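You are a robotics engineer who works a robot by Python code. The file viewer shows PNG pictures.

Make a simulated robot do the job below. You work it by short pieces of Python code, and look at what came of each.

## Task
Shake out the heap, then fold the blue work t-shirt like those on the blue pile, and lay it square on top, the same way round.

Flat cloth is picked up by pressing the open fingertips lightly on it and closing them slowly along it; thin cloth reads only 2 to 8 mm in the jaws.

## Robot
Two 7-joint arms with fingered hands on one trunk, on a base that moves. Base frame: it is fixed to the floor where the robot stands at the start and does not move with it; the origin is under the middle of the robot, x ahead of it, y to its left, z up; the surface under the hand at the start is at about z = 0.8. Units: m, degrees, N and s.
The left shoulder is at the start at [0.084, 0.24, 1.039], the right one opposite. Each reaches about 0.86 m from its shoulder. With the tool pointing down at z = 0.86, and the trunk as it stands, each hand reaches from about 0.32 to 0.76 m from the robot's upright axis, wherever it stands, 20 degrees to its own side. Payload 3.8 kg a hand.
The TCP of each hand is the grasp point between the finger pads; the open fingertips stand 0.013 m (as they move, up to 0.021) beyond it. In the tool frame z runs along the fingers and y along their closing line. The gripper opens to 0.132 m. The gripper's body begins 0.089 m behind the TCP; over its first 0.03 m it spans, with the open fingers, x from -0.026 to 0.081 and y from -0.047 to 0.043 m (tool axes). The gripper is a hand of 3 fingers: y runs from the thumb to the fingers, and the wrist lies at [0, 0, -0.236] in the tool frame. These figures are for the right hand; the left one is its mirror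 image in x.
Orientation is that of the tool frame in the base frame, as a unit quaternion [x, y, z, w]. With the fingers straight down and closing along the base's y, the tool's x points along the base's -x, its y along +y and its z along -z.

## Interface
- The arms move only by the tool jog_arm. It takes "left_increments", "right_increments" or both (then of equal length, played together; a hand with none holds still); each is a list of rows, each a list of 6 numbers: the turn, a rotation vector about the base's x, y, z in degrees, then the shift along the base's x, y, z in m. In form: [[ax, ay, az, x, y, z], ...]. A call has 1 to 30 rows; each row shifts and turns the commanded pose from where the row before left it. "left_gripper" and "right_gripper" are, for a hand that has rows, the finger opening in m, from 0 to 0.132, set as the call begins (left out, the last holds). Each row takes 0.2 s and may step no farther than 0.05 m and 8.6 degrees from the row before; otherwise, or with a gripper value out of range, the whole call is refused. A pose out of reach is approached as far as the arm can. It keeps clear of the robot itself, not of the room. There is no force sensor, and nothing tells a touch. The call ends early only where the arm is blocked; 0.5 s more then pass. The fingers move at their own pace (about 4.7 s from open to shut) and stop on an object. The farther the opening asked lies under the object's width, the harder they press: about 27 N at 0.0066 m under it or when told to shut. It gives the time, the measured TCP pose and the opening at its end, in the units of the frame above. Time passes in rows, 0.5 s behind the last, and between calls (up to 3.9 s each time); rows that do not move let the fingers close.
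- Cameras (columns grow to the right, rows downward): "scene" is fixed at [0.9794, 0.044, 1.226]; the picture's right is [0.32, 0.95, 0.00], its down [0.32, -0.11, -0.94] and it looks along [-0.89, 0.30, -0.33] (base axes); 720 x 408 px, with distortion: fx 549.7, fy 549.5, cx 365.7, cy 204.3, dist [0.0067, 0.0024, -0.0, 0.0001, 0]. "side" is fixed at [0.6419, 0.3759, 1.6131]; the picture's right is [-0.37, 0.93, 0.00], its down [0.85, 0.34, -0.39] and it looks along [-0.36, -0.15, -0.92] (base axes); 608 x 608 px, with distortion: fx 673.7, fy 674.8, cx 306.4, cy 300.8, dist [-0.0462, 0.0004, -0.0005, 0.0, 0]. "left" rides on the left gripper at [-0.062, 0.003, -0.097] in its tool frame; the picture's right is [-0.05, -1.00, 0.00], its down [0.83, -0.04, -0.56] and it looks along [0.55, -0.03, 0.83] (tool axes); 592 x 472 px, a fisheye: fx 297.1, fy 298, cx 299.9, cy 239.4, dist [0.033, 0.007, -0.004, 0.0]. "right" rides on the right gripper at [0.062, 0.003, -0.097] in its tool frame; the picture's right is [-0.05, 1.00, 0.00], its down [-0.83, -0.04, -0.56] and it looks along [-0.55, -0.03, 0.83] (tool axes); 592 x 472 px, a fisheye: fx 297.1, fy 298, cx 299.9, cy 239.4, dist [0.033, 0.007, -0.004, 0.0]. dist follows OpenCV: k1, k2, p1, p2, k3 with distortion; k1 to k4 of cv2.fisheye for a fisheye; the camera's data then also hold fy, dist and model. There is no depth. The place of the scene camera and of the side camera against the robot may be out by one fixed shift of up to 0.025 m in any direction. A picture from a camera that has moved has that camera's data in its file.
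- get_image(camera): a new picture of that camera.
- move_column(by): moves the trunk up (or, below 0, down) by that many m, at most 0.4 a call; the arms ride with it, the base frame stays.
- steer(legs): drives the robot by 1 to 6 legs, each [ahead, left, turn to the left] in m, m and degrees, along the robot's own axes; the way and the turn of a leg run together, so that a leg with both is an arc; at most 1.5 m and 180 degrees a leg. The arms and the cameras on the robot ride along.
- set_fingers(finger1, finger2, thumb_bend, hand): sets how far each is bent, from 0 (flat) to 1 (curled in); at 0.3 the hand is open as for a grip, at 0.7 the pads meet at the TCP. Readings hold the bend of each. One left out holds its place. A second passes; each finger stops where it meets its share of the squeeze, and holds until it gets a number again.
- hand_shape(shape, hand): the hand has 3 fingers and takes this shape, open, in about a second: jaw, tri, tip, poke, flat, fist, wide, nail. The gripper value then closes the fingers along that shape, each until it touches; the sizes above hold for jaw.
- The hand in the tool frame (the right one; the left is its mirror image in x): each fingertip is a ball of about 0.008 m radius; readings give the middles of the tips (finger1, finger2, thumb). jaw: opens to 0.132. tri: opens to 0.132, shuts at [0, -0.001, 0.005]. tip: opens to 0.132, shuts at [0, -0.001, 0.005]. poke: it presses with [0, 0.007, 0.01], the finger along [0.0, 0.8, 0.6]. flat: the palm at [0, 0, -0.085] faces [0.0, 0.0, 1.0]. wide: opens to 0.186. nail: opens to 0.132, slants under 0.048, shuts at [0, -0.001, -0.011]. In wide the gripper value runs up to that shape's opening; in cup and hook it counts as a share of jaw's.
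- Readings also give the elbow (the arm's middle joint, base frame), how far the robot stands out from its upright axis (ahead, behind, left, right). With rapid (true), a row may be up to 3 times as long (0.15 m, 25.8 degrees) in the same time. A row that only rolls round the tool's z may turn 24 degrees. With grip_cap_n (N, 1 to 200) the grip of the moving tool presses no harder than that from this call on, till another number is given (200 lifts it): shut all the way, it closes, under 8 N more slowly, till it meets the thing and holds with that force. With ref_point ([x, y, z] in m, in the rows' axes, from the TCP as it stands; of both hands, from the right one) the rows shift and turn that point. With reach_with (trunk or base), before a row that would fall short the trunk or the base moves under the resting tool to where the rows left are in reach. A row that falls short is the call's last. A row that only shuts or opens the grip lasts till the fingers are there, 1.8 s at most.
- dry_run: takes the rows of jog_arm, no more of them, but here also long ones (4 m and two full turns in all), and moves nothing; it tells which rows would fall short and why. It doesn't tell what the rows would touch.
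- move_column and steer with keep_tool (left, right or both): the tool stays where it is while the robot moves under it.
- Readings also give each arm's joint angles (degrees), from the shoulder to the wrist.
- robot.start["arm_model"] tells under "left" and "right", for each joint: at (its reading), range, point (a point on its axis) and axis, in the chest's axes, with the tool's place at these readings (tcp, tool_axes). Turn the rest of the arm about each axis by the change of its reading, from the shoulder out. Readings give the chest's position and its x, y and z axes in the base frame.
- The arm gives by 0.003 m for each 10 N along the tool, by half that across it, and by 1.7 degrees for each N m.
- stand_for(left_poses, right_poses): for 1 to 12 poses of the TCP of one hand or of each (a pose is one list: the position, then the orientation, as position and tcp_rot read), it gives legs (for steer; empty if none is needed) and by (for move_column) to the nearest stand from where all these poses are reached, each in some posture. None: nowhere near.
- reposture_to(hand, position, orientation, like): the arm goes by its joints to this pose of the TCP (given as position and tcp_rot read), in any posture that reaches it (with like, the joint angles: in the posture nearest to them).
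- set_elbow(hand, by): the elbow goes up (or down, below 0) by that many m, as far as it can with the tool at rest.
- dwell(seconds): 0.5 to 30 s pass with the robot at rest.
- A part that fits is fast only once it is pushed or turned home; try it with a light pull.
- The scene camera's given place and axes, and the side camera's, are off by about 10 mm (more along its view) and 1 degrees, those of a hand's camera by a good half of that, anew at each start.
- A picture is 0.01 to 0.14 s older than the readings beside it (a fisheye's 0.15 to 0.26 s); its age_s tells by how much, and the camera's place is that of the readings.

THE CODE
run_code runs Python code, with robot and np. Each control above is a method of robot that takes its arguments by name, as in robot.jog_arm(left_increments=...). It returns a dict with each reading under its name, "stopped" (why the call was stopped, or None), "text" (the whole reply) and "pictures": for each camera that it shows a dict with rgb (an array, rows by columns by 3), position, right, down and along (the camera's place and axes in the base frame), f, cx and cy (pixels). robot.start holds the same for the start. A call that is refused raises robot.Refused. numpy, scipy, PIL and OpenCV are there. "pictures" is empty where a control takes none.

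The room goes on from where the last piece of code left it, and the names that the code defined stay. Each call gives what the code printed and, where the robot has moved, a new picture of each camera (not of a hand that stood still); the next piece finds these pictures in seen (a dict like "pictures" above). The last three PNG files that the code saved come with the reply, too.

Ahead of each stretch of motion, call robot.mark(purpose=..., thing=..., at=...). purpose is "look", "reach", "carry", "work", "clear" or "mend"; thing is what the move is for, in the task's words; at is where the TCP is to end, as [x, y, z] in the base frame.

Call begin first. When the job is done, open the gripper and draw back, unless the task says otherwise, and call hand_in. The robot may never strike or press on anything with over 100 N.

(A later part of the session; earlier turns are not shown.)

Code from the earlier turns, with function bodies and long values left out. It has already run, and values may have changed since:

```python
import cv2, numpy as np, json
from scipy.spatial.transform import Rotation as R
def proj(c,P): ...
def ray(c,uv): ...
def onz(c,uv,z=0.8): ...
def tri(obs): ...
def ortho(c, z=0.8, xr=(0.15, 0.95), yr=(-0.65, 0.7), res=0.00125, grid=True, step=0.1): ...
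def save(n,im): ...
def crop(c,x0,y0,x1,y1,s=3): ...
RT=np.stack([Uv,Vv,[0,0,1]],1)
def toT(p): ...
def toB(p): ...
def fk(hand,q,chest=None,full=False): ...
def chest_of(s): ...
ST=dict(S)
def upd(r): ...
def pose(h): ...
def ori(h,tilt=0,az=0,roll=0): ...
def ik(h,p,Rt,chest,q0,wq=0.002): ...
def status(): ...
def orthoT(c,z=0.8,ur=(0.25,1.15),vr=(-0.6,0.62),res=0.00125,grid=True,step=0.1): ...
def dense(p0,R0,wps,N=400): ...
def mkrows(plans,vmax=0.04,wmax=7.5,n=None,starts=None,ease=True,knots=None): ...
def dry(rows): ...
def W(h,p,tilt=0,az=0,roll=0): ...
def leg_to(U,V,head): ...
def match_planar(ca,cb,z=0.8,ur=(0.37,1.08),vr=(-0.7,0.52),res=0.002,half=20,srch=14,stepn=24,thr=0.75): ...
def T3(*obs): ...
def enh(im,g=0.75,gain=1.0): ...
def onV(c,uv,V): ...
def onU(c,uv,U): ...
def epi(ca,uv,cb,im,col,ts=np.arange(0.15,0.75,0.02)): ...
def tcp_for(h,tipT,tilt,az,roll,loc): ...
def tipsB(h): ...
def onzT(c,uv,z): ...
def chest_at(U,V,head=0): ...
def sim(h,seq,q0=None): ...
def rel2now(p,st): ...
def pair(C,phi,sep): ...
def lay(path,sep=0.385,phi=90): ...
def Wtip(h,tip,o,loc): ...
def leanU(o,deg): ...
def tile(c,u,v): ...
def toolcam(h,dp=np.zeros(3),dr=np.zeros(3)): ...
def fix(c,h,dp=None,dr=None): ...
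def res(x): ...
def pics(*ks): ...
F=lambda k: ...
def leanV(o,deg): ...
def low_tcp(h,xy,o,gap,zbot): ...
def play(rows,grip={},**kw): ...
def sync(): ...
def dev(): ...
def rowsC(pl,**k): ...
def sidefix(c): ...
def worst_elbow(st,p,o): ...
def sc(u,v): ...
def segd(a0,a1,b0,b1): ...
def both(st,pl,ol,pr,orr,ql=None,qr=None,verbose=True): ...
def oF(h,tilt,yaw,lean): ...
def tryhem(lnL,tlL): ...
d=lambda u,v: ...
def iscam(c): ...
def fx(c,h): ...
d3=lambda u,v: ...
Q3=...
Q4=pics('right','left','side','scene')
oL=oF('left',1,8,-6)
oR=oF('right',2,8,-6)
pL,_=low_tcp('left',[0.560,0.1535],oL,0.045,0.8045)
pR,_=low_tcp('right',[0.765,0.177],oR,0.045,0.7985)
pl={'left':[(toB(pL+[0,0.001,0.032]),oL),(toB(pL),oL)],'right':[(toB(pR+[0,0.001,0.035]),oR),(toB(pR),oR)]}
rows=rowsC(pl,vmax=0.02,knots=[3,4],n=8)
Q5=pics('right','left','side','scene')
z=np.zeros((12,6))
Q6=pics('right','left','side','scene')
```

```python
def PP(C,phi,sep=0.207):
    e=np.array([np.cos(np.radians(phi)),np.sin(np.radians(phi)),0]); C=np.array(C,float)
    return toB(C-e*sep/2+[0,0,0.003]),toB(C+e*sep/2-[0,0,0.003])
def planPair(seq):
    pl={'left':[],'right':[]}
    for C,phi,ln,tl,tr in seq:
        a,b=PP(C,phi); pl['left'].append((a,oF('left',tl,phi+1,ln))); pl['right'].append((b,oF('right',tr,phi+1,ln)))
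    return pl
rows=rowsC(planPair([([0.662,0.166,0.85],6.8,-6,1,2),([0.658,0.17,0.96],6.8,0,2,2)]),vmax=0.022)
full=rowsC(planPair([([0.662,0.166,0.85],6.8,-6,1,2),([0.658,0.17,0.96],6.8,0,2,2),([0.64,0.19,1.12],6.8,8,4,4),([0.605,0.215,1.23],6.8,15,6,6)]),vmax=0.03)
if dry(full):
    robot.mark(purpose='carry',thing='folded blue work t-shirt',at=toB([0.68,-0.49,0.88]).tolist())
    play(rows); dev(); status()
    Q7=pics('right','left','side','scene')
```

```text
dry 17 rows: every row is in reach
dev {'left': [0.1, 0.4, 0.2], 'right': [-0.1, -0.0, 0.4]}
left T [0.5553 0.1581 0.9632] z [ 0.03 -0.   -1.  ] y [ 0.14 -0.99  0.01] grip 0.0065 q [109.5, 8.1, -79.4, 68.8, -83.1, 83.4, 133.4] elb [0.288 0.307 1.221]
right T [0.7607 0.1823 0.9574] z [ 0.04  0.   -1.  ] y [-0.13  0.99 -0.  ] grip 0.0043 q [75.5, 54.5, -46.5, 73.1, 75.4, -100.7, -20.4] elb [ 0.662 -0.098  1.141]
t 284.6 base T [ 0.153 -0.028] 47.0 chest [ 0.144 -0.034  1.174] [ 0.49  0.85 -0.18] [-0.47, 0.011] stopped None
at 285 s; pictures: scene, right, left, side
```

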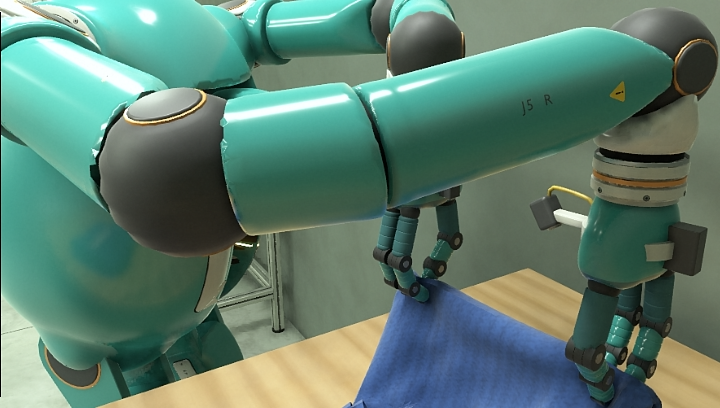

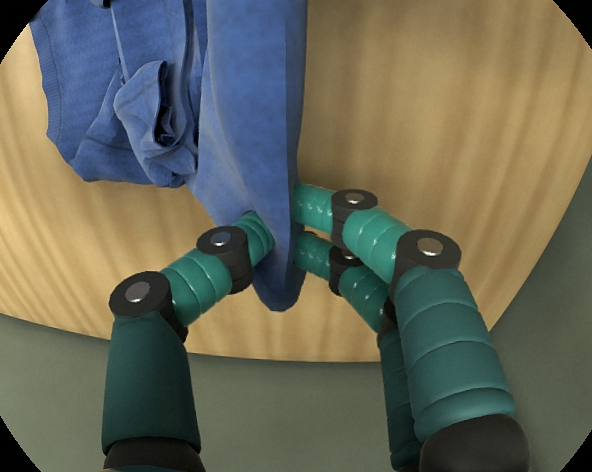

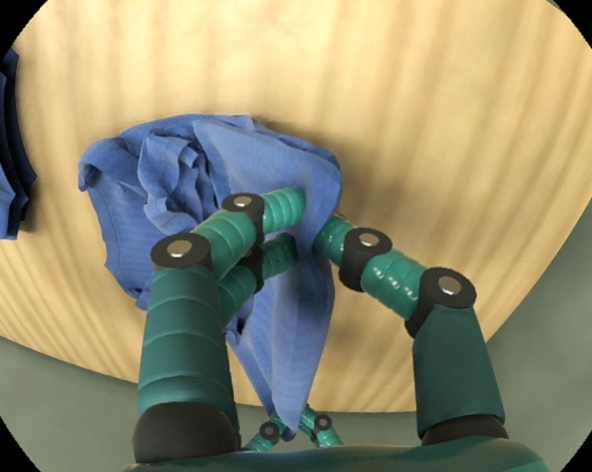

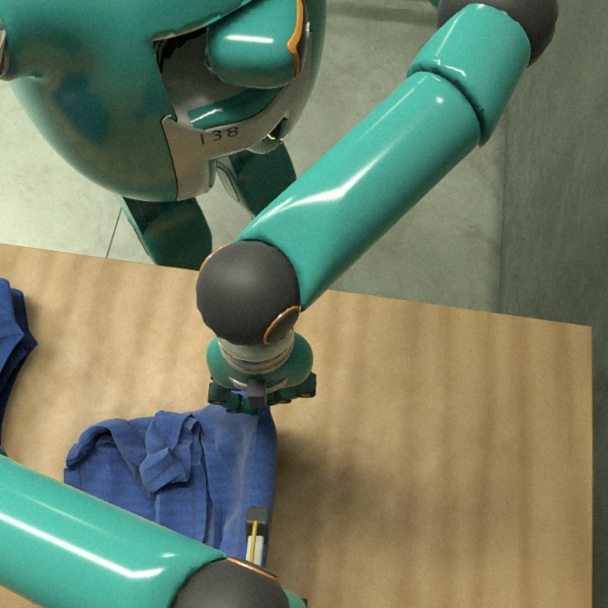

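```python
rows=rowsC(planPair([([0.645,0.185,1.10],6.8,7,4,4),([0.61,0.215,1.23],6.8,15,6,6)]),vmax=0.028)
if dry(rows):
    robot.mark(purpose='carry',thing='folded blue work t-shirt',at=toB([0.68,-0.49,0.88]).tolist())
    play(rows); dev(); status()
    Q8=pics('right','left','side','scene')
    save('a.png',enh(crop(Q8['scene'],280,0,720,408,2.5)))
```

```text
dry 12 rows: every row is in reach
dev {'left': [-0.1, -0.0, -0.2], 'right': [0.4, 0.6, -0.5]}
left T [0.5071 0.2027 1.2328] z [ 0.06  0.27 -0.96] y [ 0.13 -0.96 -0.26] grip 0.0059 q [138.8, 19.5, -77.5, 65.0, -69.2, 104.3, 125.8] elb [0.233 0.273 1.393]
right T [0.7131 0.2278 1.2265] z [ 0.07  0.27 -0.96] y [-0.13  0.96  0.26] grip 0.0043 q [107.2, 59.3, -53.2, 68.3, 93.4, -105.9, -13.5] elb [ 0.642 -0.083  1.295]
t 291.7 base T [ 0.153 -0.028] 47.0 chest [ 0.144 -0.034  1.174] [ 0.49  0.85 -0.18] [-0.47, 0.011] stopped None
at 292 s; pictures: scene, right, left, side, a.png
```

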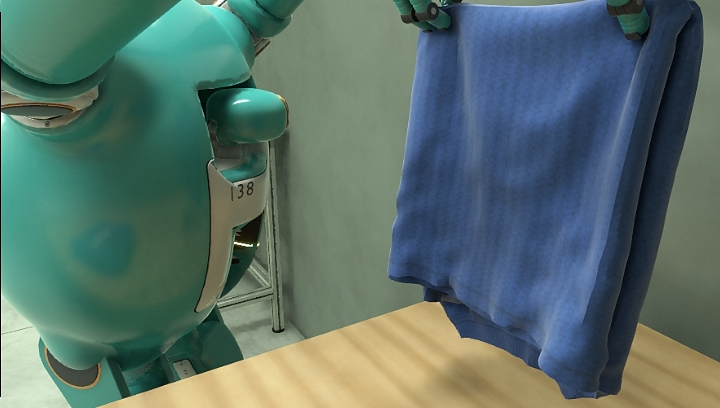

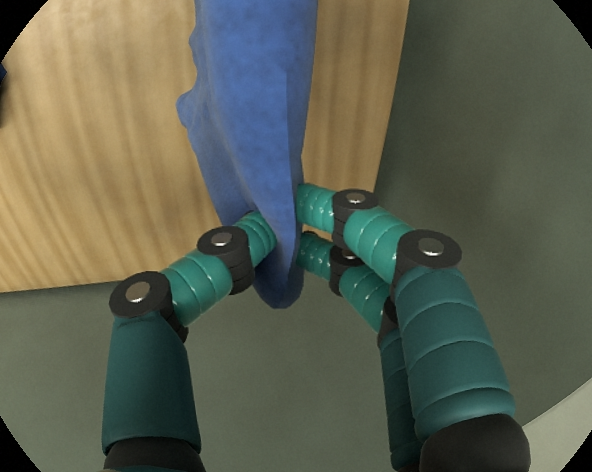

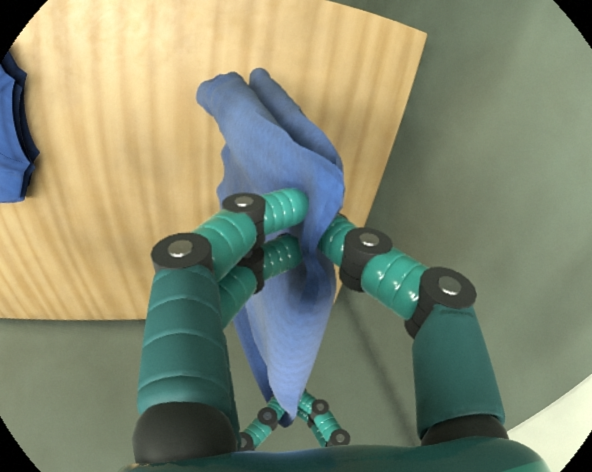

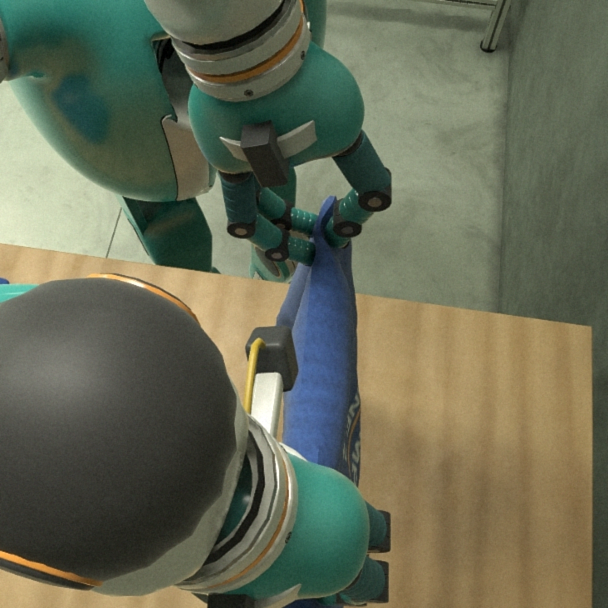

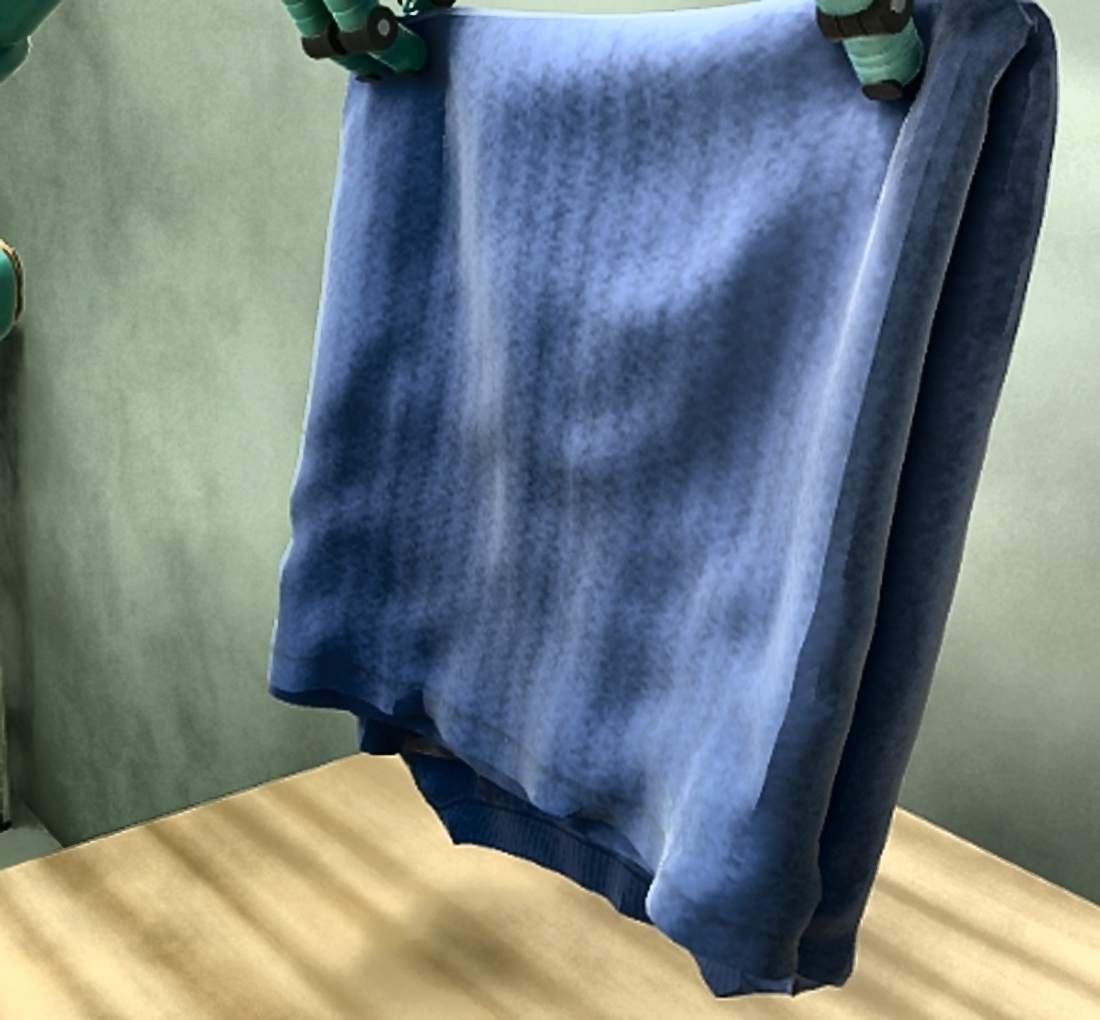

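```python
C=Q8['scene']
def onplane(c,uv,p0,n):
    d=toT(ray(c,uv)[0]); o=toT(c['position']); n=np.array(n,float); return o+d*((np.array(p0)-o)@n)/(d@n)
n=[-0.119,0.993,0]
print('tips proj',[ (proj(C,t)).round(0) for t in tipsB('right')],[ (proj(C,t)).round(0) for t in tipsB('left')])
for name,(u,v),off in [('near collar',(455,843),0.01),('far collar',(720,997),0.01),('near hem',(272,697),-0.025),('far hem',(795,985),-0.02),('near shoulder',(362,752),0.0),('far shoulder',(848,982),0.01),('far top corner',(1040,5),0.0),('mid hem',(560,810),-0.015)]:
    uv=sc(280+u/2.5,v/2.5); print(name,onplane(C,uv,[0.61,0.215+off,1],n).round(3))
T3((C,sc(280+272/2.5,697/2.5)),(Q8['left'],(203,84)))
T3((C,sc(280+362/2.5,752/2.5)),(Q8['left'],(260,70)))
```

```text
tips proj [array([641.,  16.]), array([675.,  12.]), array([643.,  19.])] [array([431.,  10.]), array([447.,   8.]), array([451.,   4.])]
near collar [0.549 0.218 0.875]
far collar [0.687 0.234 0.872]
near hem [0.462 0.172 0.926]
far hem [0.732 0.21  0.917]
near shoulder [0.498 0.202 0.904]
far shoulder [0.733 0.24  0.907]
far top corner [0.74  0.231 1.237]
mid hem [0.625 0.202 0.936]
[0.496  0.1492 0.9461] [0.0003 0.0003]
[0.4769 0.223  0.8886] [0.0036 0.0036]
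at 292 s; pictures: none, as the robot has not moved
```

```python
def armcheck(h,st,p,o,q0):
    ch=chest_at(*st); q,e,el=ik(h,p,o,ch,q0,wq=0.003)
    pp,RR,pts,_=fk(h,q,ch,True)
    ang=np.degrees(R.from_matrix(RR@o.as_matrix().T).magnitude())
    Rz=RT@R.from_euler('z',st[2],degrees=True).as_matrix(); b=toB([st[0],st[1],0])
    loc=lambda x:(x-b)@Rz
    s,el,w=loc(pts[1]),loc(pts[3]),loc(pts[5])
    head0,head1=np.array([0.05,0,1.10]),np.array([0.115,0,1.10])
    cl=min(segd(el,w,head0,head1),segd(el,w,np.array([0,-0.15,1.17]),np.array([0,0.15,1.17]))-0.06,segd(el,w,np.array([0,-0.06,1.0]),np.array([0,0.06,1.0]))-0.09)
    return q,e+ang*0.002,cl,(pts[1],pts[3],pts[5],pp)
def evalst(st,seq,verbose=False):
    q={h:np.array(ST[h+'_joint angles']) for h in('left','right')}; ok=[]
    pl=planPair(seq)
    for i in range(len(seq)):
        g={};bad=''
        for h in q:
            q[h],e,cl,g[h]=armcheck(h,st,*pl[h][i],q[h])
            if e>0.002: bad+=h[0]+'R'
            if cl<0.13: bad+=h[0]+'C'
            if verbose: print(h,seq[i][0],q[h].round(0),round(e,3),round(cl,3))
        d=min(segd(g['left'][a],g['left'][a+1],g['right'][b],g['right'][b+1]) for a in(0,1) for b in(0,1))
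        if d<0.135: bad+='G'
        ok.append(bad or '.')
    return ok
path=[(-0.125,1.23),(-0.19,1.169),(-0.272,1.114),(-0.335,1.054),(-0.39,1.0),(-0.437,0.954),(-0.512,0.882)]
def seqf(lns,tl=0,tr=6): return [([0.569,v,z],0,ln,tl,tr) for (v,z),ln in zip(path,lns)]
for st in[(0.086,-0.312,40),(0.09,-0.40,40),(0.09,-0.40,30),(0.09,-0.45,30),(0.12,-0.45,25),(0.12,-0.5,30),(0.09,-0.55,30),(0.09,-0.6,30),(0.09,-0.6,40),(0.09,-0.66,40)]:
    print(st,evalst(st,seqf([15,15,15,15,20,25,30])),evalst(st,seqf([30,30,28,26,25,25,25],0,12)))
```

```text
(0.086, -0.312, 40) ['.', '.', '.', '.', 'lR', 'lRlCG', 'lRlCG'] ['.', '.', '.', '.', 'lR', 'lRlCG', 'lRlCG']
(0.09, -0.4, 40) ['.', '.', '.', '.', '.', 'lR', 'lR'] ['.', '.', '.', '.', '.', 'lR', 'lR']
(0.09, -0.4, 30) ['rR', '.', '.', '.', '.', '.', 'lR'] ['.', '.', '.', '.', '.', '.', 'lR']
(0.09, -0.45, 30) ['rR', 'rRG', 'rRG', 'rRG', 'rRG', 'rRG', 'lRrRG'] ['.', '.', '.', '.', '.', '.', 'lR']
(0.12, -0.45, 25) ['rR', 'rRG', 'rRG', 'rRG', 'rRG', 'rRG', 'lRrRG'] ['.', '.', '.', '.', '.', '.', '.']
(0.12, -0.5, 30) ['rR', '.', '.', '.', '.', '.', '.'] ['.', '.', '.', '.', '.', '.', '.']
(0.09, -0.55, 30) ['rR', 'rR', '.', '.', '.', '.', '.'] ['rRG', 'rRG', 'rRG', 'rRG', 'rRG', 'rRG', 'rRG']
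(0.09, -0.6, 30) ['rR', 'rR', 'rR', 'rRG', 'rRG', 'rRG', 'rRG'] ['rR', 'rRG', '.', '.', '.', '.', '.']
(0.09, -0.6, 40) ['rR', 'rR', '.', '.', '.', '.', '.'] ['rR', 'rRG', 'rRG', 'rRG', 'rRG', 'rRG', 'rRG']
(0.09, -0.66, 40) ['lRrR', 'rR', 'rR', 'rRG', 'rRG', 'rRG', 'rRG'] ['rR', 'rRG', '.', '.', '.', '.', '.']
at 292 s; pictures: none, as the robot has not moved
```

```python
a,b=toT(pose('left')[0]),toT(pose('right')[0]); Cc=(a+b)/2; phi=np.degrees(np.arctan2(b[1]-a[1],b[0]-a[0]))
x,y,hd=ST['robot x, y, heading']; B=toT([x,y,0]); rel=R.from_euler('z',-phi,degrees=True).apply(Cc-B)
tg=np.array([0.567,-0.115])-rel[:2]; print(phi,tg,hd-13-phi)
leg=leg_to(tg[0],tg[1],hd-13-phi); print(leg)
robot.mark(purpose='carry',thing='folded blue work t-shirt',at=toB([0.67,-0.512,0.88]).tolist())
r=upd(robot.steer(legs=[leg])); sync(); status()
Q9=pics('right','left','side','scene')
```

```text
6.945370040623346 [ 0.0838 -0.3008] 40.054629959376655
[-0.2382755247315619, -0.15047709580160465, -6.945370040623345]
left T [ 0.465  -0.1144  1.2324] z [ 0.1   0.26 -0.96] y [ 0.01 -0.96 -0.26] grip 0.0059 q [138.7, 19.5, -77.5, 65.0, -69.3, 104.3, 125.8] elb [ 0.201 -0.012  1.393]
right T [ 0.6719 -0.1154  1.2266] z [ 0.1   0.26 -0.96] y [-0.01  0.97  0.26] grip 0.0043 q [107.2, 59.4, -53.1, 68.5, 93.5, -106.0, -13.5] elb [ 0.564 -0.416  1.295]
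t 294.6 base T [ 0.079 -0.303] 40.0 chest [ 0.076 -0.305  1.174] [ 0.59  0.79 -0.18] [-0.47, 0.011] stopped None
at 295 s; pictures: scene, right, left, side
```

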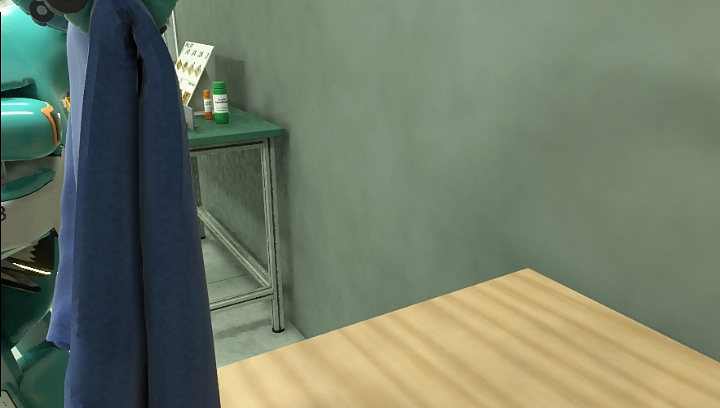

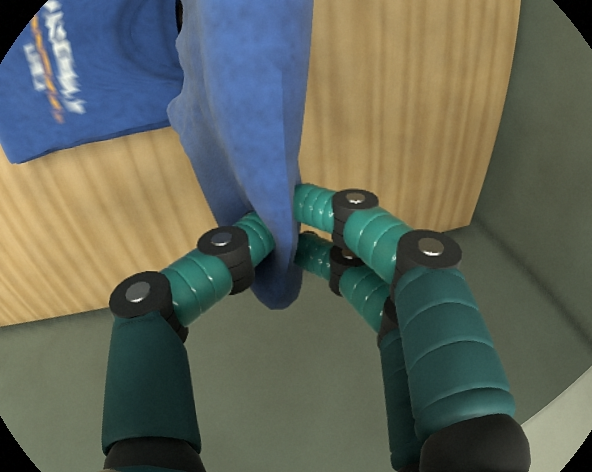

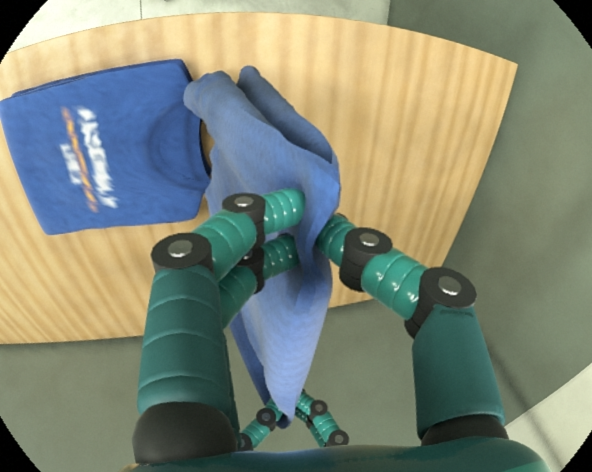

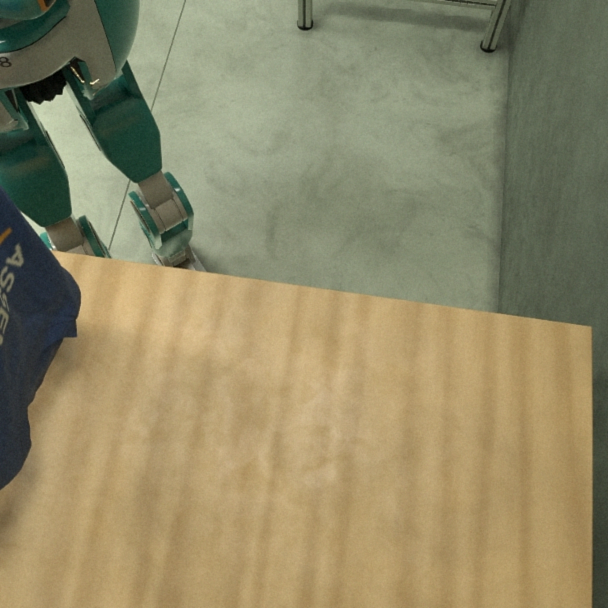

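```python
save('a.png',np.hstack([enh(orthoT(Q9[h],0.855,(0.36,0.78),(-0.6,-0.05),0.0008,step=0.05)) for h in('left','right')]))
save('b.png',enh(crop(Q9['side'],0,170,130,510,3)))
S=sidefix(Q9['side'])
print('near shoulder',end=' ');T3((S,(80,292)),(Q9['left'],(249,67)))
print('collar near',onzT(S,(76,337),0.873).round(3),'collar far',onzT(S,(30,447),0.873).round(3))
print('near hem',end=' ');T3((Q9['scene'],sc(46,341)),(Q9['left'],(186,97)))
```

```text
near shoulder [ 0.4376 -0.1025  0.8687] [0.0007 0.0007]
collar near [ 0.496 -0.089  0.873] collar far [ 0.629 -0.104  0.873]
near hem [ 0.4594 -0.1898  0.9586] [0.0027 0.0027]
at 295 s; pictures: a.png, b.png
```

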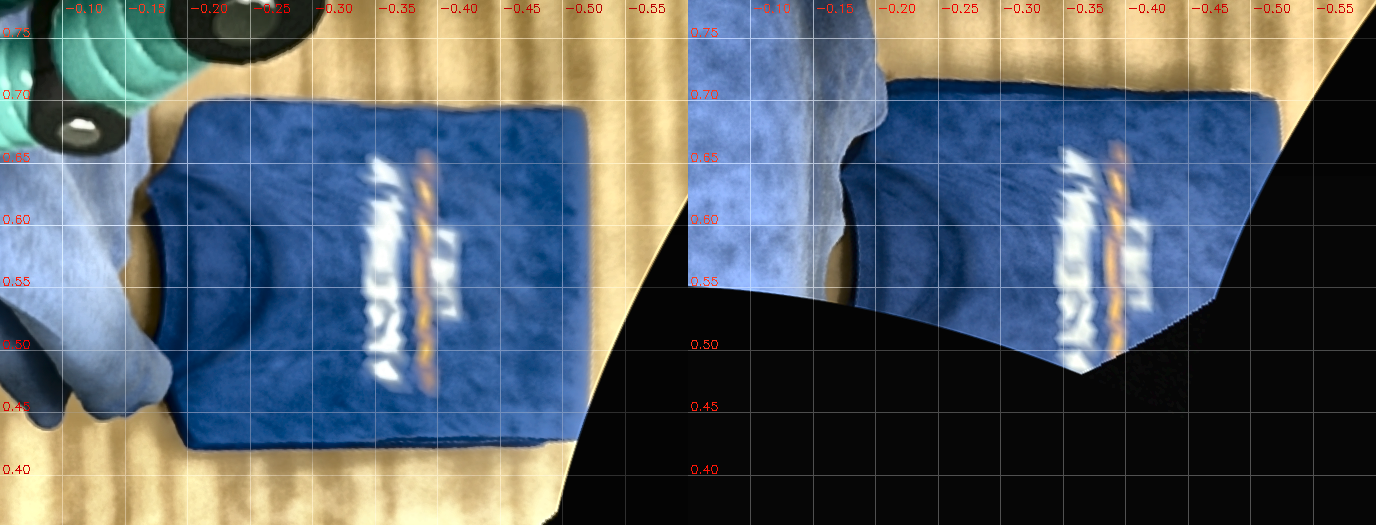

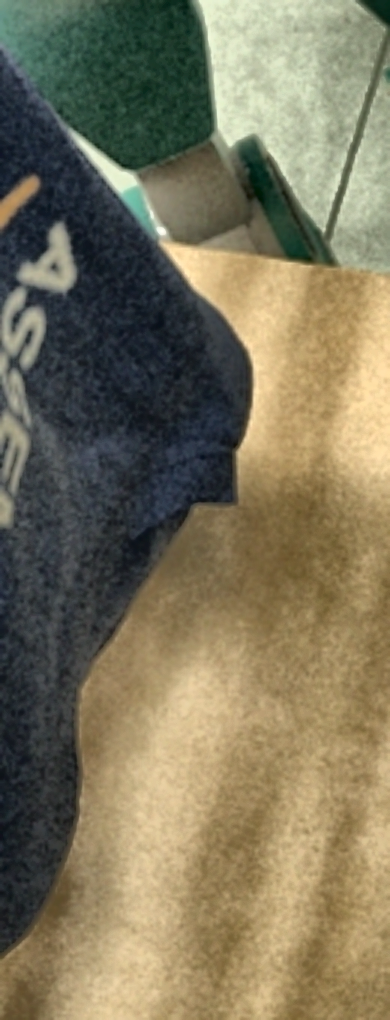

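```python
U0=0.566
seq=[([U0,-0.102,1.165],0,15,6,6),([U0,-0.113,1.135],0,15,5,6),([U0,-0.147,1.117],0,15,5,6),([U0,-0.23,1.10],0,15,4,6),([U0,-0.30,1.078],0,15,3,6),([U0,-0.335,1.06],0,15,2,6)]
def planPair(seq):
    pl={'left':[],'right':[]}
    for C,phi,ln,tl,tr in seq:
        a,b=PP(C,phi); pl['left'].append((a,oF('left',tl,phi+0.5,ln))); pl['right'].append((b,oF('right',tr,phi+0.5,ln)))
    return pl
rows=rowsC(planPair(seq),vmax=0.016)
print(evalst((0.079,-0.303,40),seq))
if dry(rows):
    robot.mark(purpose='carry',thing='folded blue work t-shirt',at=toB([0.67,-0.51,0.88]).tolist())
    play(rows); dev(); status()
    Q10=pics('right','left','side','scene')
    save('a.png',np.hstack([enh(orthoT(Q10[h],0.855,(0.36,0.78),(-0.6,-0.0),0.0008,step=0.05)) for h in('left','right')]))
    save('b.png',enh(crop(Q10['side'],0,220,160,560,3)))
```

```text
['.', '.', '.', '.', '.', '.']
dry 23 rows: every row is in reach
dev {'left': [-0.9, -0.5, 0.2], 'right': [-0.2, -0.9, 0.1]}
left T [ 0.4616 -0.3355  1.0632] z [ 0.04  0.26 -0.96] y [ 0.01 -0.97 -0.26] grip 0.0059 q [139.4, -14.8, -78.3, 51.6, -68.9, 95.3, 143.7] elb [ 0.255 -0.173  1.304]
right T [ 0.6693 -0.3359  1.0571] z [ 0.1   0.26 -0.96] y [-0.01  0.97  0.26] grip 0.0043 q [65.6, 104.3, -46.9, 110.0, 107.3, -75.4, -23.0] elb [ 0.501 -0.66   1.267]
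t 303.9 base T [ 0.079 -0.303] 40.0 chest [ 0.075 -0.306  1.174] [ 0.59  0.79 -0.18] [-0.47, 0.011] stopped None
at 304 s; pictures: scene, right, left, side, a.png, b.png
```

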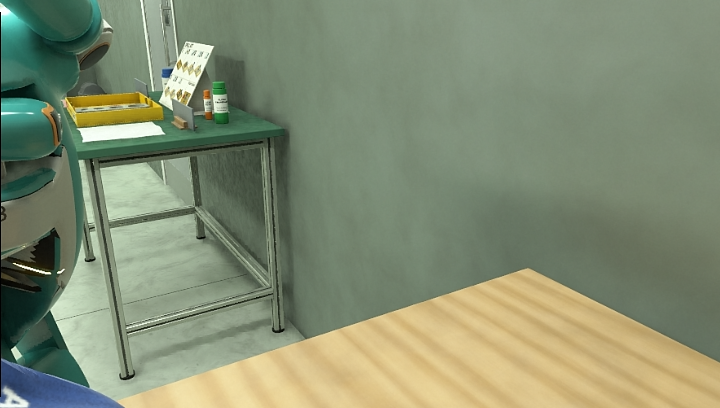

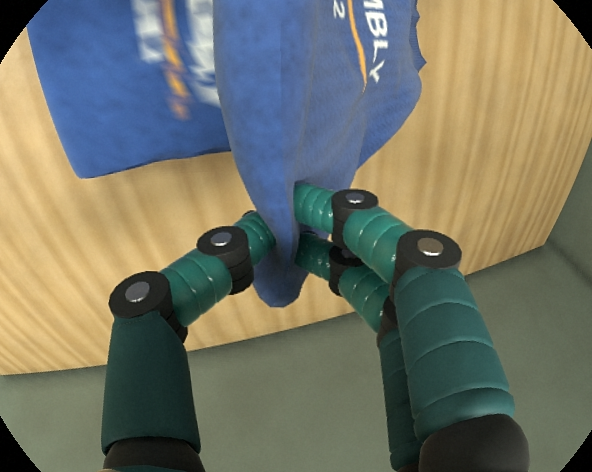

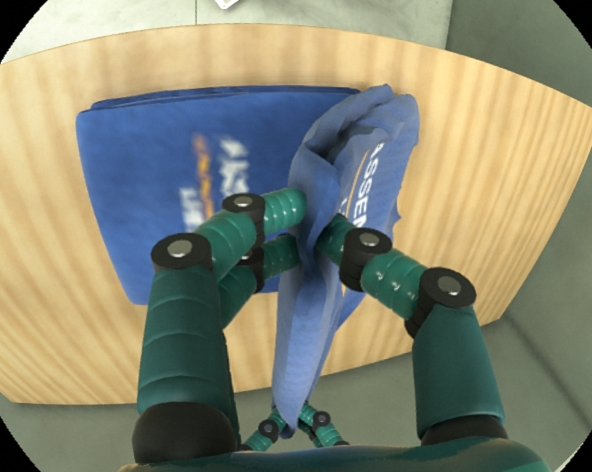

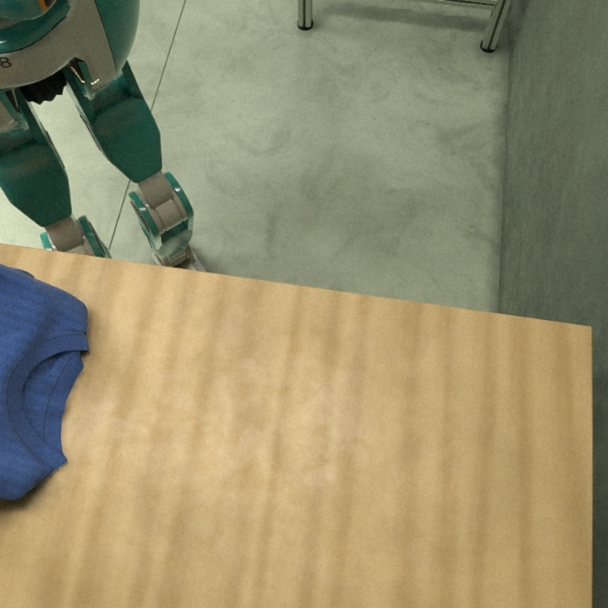

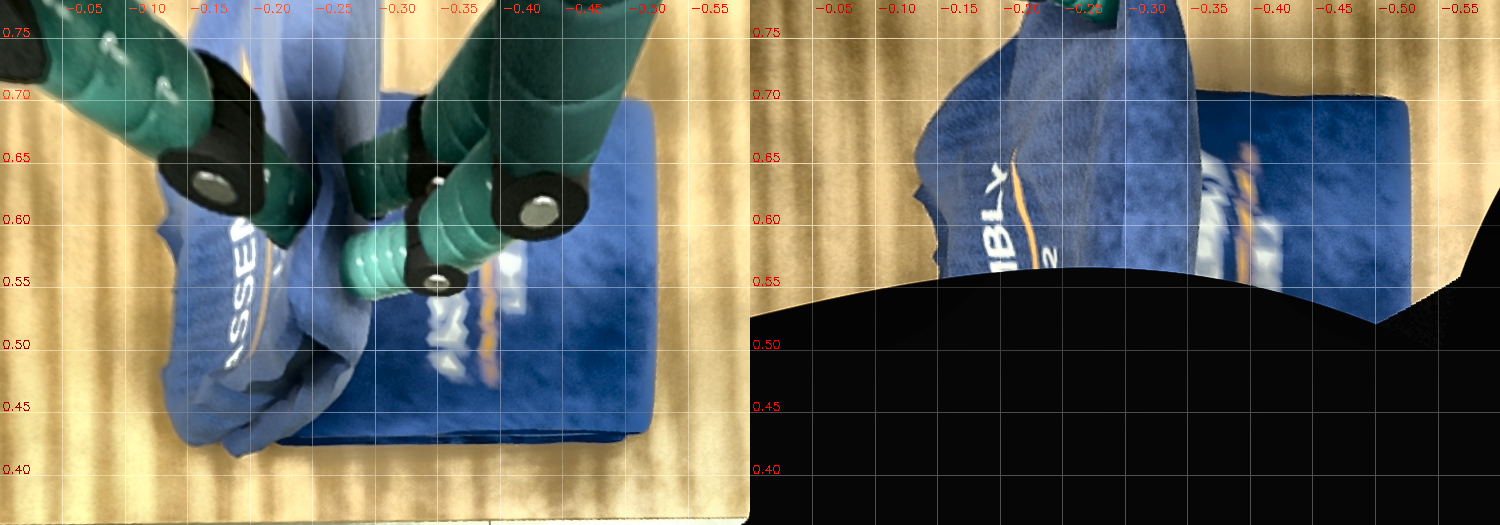

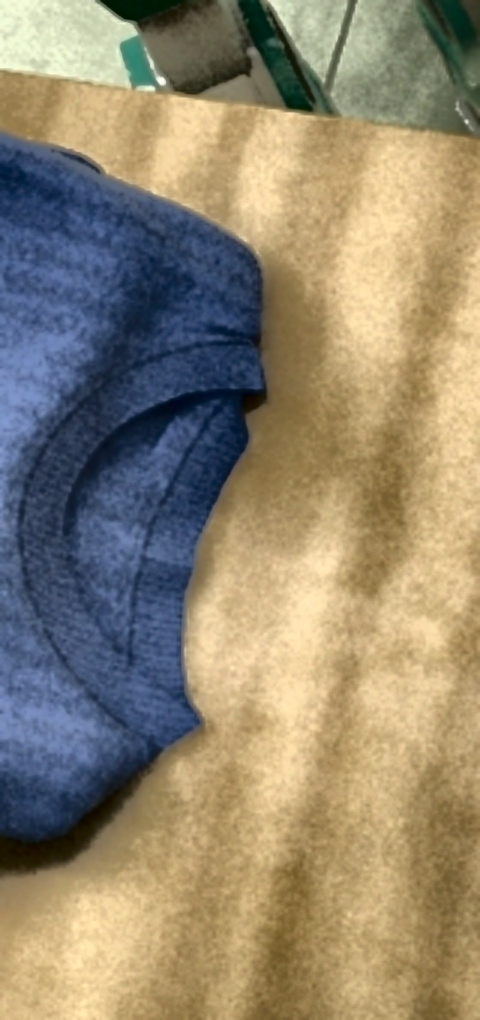

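```python
seq2=[([U0,-0.335,1.06],0,15,2,6),([U0,-0.44,0.985],0,24,2,4),([U0,-0.49,0.935],0,30,2,3),([U0,-0.508,0.888],0,35,2,2),([U0,-0.57,0.90],0,35,2,2)]
for st in[(0.11,-0.53,32),(0.11,-0.57,32),(0.11,-0.60,30),(0.11,-0.62,35),(0.11,-0.58,25)]:
    print(st,evalst(st,seq2))
evalst((0.11,-0.60,30),seq2,True)
```

```text
(0.11, -0.53, 32) ['.', '.', '.', '.', 'lR']
(0.11, -0.57, 32) ['.', '.', '.', '.', '.']
(0.11, -0.6, 30) ['.', '.', '.', '.', '.']
(0.11, -0.62, 35) ['.', '.', '.', '.', '.']
(0.11, -0.58, 25) ['.', '.', '.', '.', '.']
left [0.566, -0.335, 1.06] [122.  42. -90. 101. -76.  89. 141.] 0.0 0.321
right [0.566, -0.335, 1.06] [101.  37. -65.  64.  89. -85. -11.] 0.0 0.325
left [0.566, -0.44, 0.985] [123.  19. -94.  96. -80.  89. 158.] 0.0 0.256
right [0.566, -0.44, 0.985] [ 82.  59. -61.  93.  88. -70.  -8.] 0.0 0.347
left [0.566, -0.49, 0.935] [122.   4. -98.  87. -82.  91. 163.] 0.0 0.222
right [0.566, -0.49, 0.935] [ 70.  68. -60. 101.  89. -58. -14.] 0.0 0.352
left [0.566, -0.508, 0.888] [ 119.   -6. -102.   78.  -84.   91.  164.] 0.0 0.197
right [0.566, -0.508, 0.888] [ 62.  69. -59. 100.  91. -48. -21.] 0.0 0.353
left [0.566, -0.57, 0.9] [121. -15. -98.  67. -81.  95. 162.] 0.0 0.181
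right [0.566, -0.57, 0.9] [ 56.  80. -56. 105.  98. -46. -28.] 0.0 0.355
at 304 s; pictures: none, as the robot has not moved
```

```python
leg=leg_to(0.105,-0.60,31); print(leg)
robot.mark(purpose='carry',thing='folded blue work t-shirt',at=toB([0.67,-0.51,0.88]).tolist())
r=upd(robot.steer(legs=[leg],keep_tool='both')); sync(); status()
Q11=pics('right','left','side','scene')
save('a.png',np.hstack([enh(orthoT(Q11[h],0.855,(0.36,0.78),(-0.6,-0.0),0.0008,step=0.05)) for h in('left','right')]))
save('b.png',enh(crop(Q11['left'],200,50,450,330,4)))
```

```text
[-0.15119297203874155, -0.25710863604606826, -9.0]
left T [ 0.4645 -0.3387  1.0633] z [ 0.03  0.26 -0.97] y [ 0.01 -0.97 -0.26] grip 0.0059 q [122.1, 40.3, -88.8, 99.1, -76.5, 89.8, 140.7] elb [ 0.245 -0.193  1.333]
right T [ 0.6717 -0.3387  1.057 ] z [ 0.1   0.26 -0.96] y [-0.    0.97  0.26] grip 0.0043 q [97.6, 37.4, -58.7, 66.0, 83.7, -88.3, -9.8] elb [ 0.568 -0.679  1.212]
t 311.3 base T [ 0.111 -0.6  ] 30.7 chest [ 0.103 -0.603  1.174] [ 0.71  0.68 -0.18] [-0.47, 0.012] stopped None
at 312 s; pictures: scene, right, left, side, a.png, b.png
```

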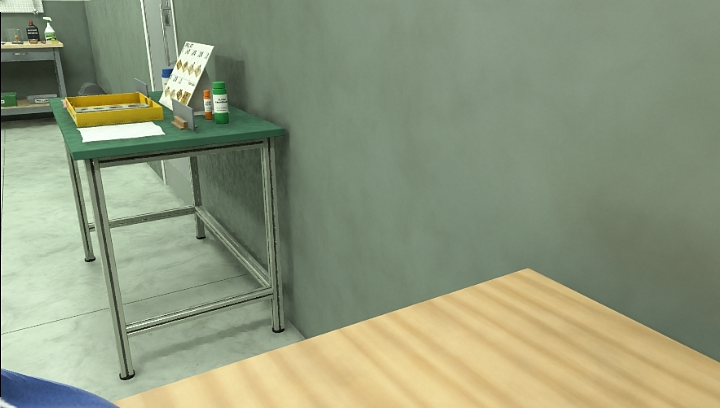

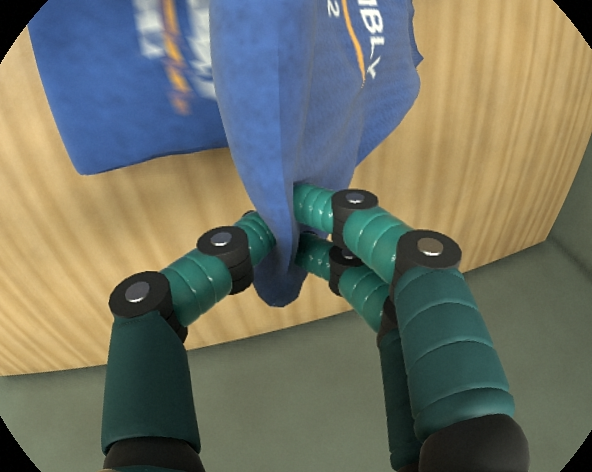

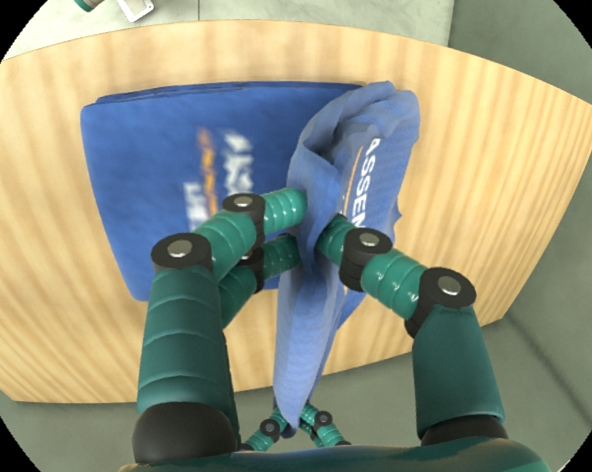

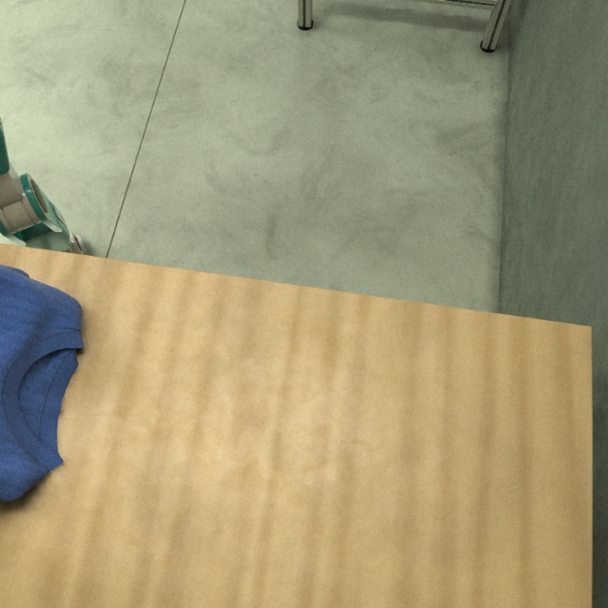

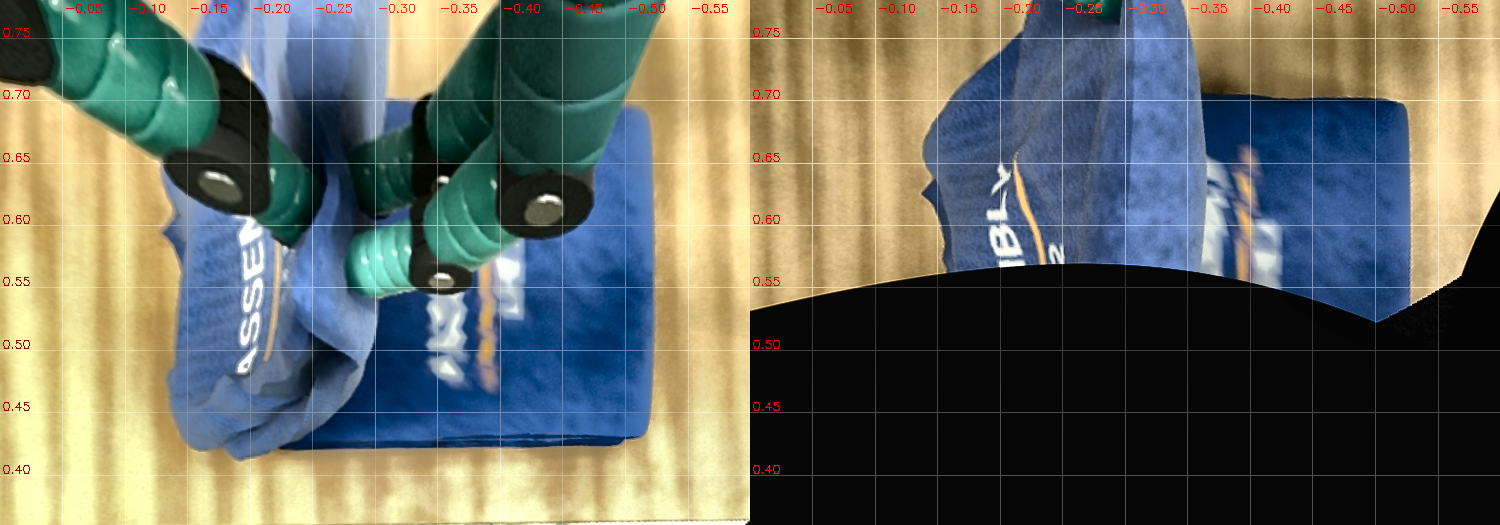

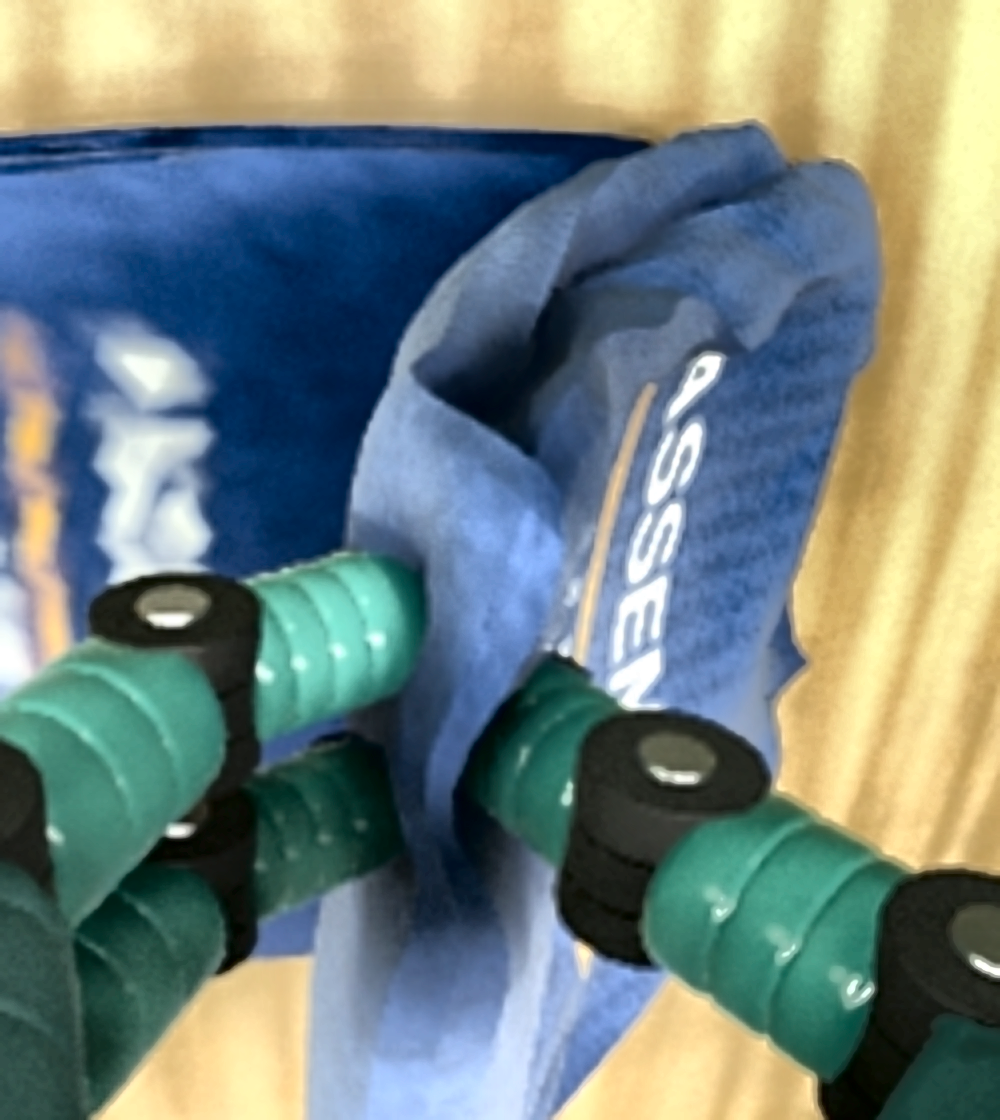

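```python
U0=0.565
seq2=[([U0,-0.435,0.995],0,24,2,4),([U0,-0.488,0.94],0,31,2,3),([U0,-0.506,0.892],0,37,2,2)]
rows=rowsC(planPair(seq2),vmax=0.016,wmax=4)
if dry(rows):
    robot.mark(purpose='carry',thing='folded blue work t-shirt',at=toB([0.668,-0.506,0.889]).tolist())
    play(rows); dev(); status()
    Q12=pics('right','left','side','scene')
    save('a.png',np.hstack([enh(orthoT(Q12[h],0.865,(0.36,0.78),(-0.6,-0.0),0.0008,step=0.05)) for h in('left','right')]))
    save('b.png',enh(crop(Q12['side'],0,220,160,560,3)))
```

```text
dry 18 rows: every row is in reach
dev {'left': [0.0, 0.1, -0.3], 'right': [-0.0, 0.3, -0.2]}
left T [ 0.4615 -0.5059  0.8947] z [ 0.03  0.6  -0.8 ] y [ 0.01 -0.8  -0.6 ] grip 0.0057 q [119.4, -7.3, -102.0, 77.0, -84.0, 93.2, 163.4] elb [ 0.339 -0.414  1.231]
right T [ 0.6685 -0.5057  0.8888] z [ 0.03  0.6  -0.8 ] y [-0.01  0.8   0.6 ] grip 0.0046 q [52.7, 68.0, -47.2, 101.7, 87.3, -50.8, -21.4] elb [ 0.544 -0.923  1.1  ]
t 319.7 base T [ 0.111 -0.6  ] 30.7 chest [ 0.103 -0.604  1.174] [ 0.71  0.68 -0.18] [-0.47, 0.012] stopped None
at 320 s; pictures: scene, right, left, side, a.png, b.png
```

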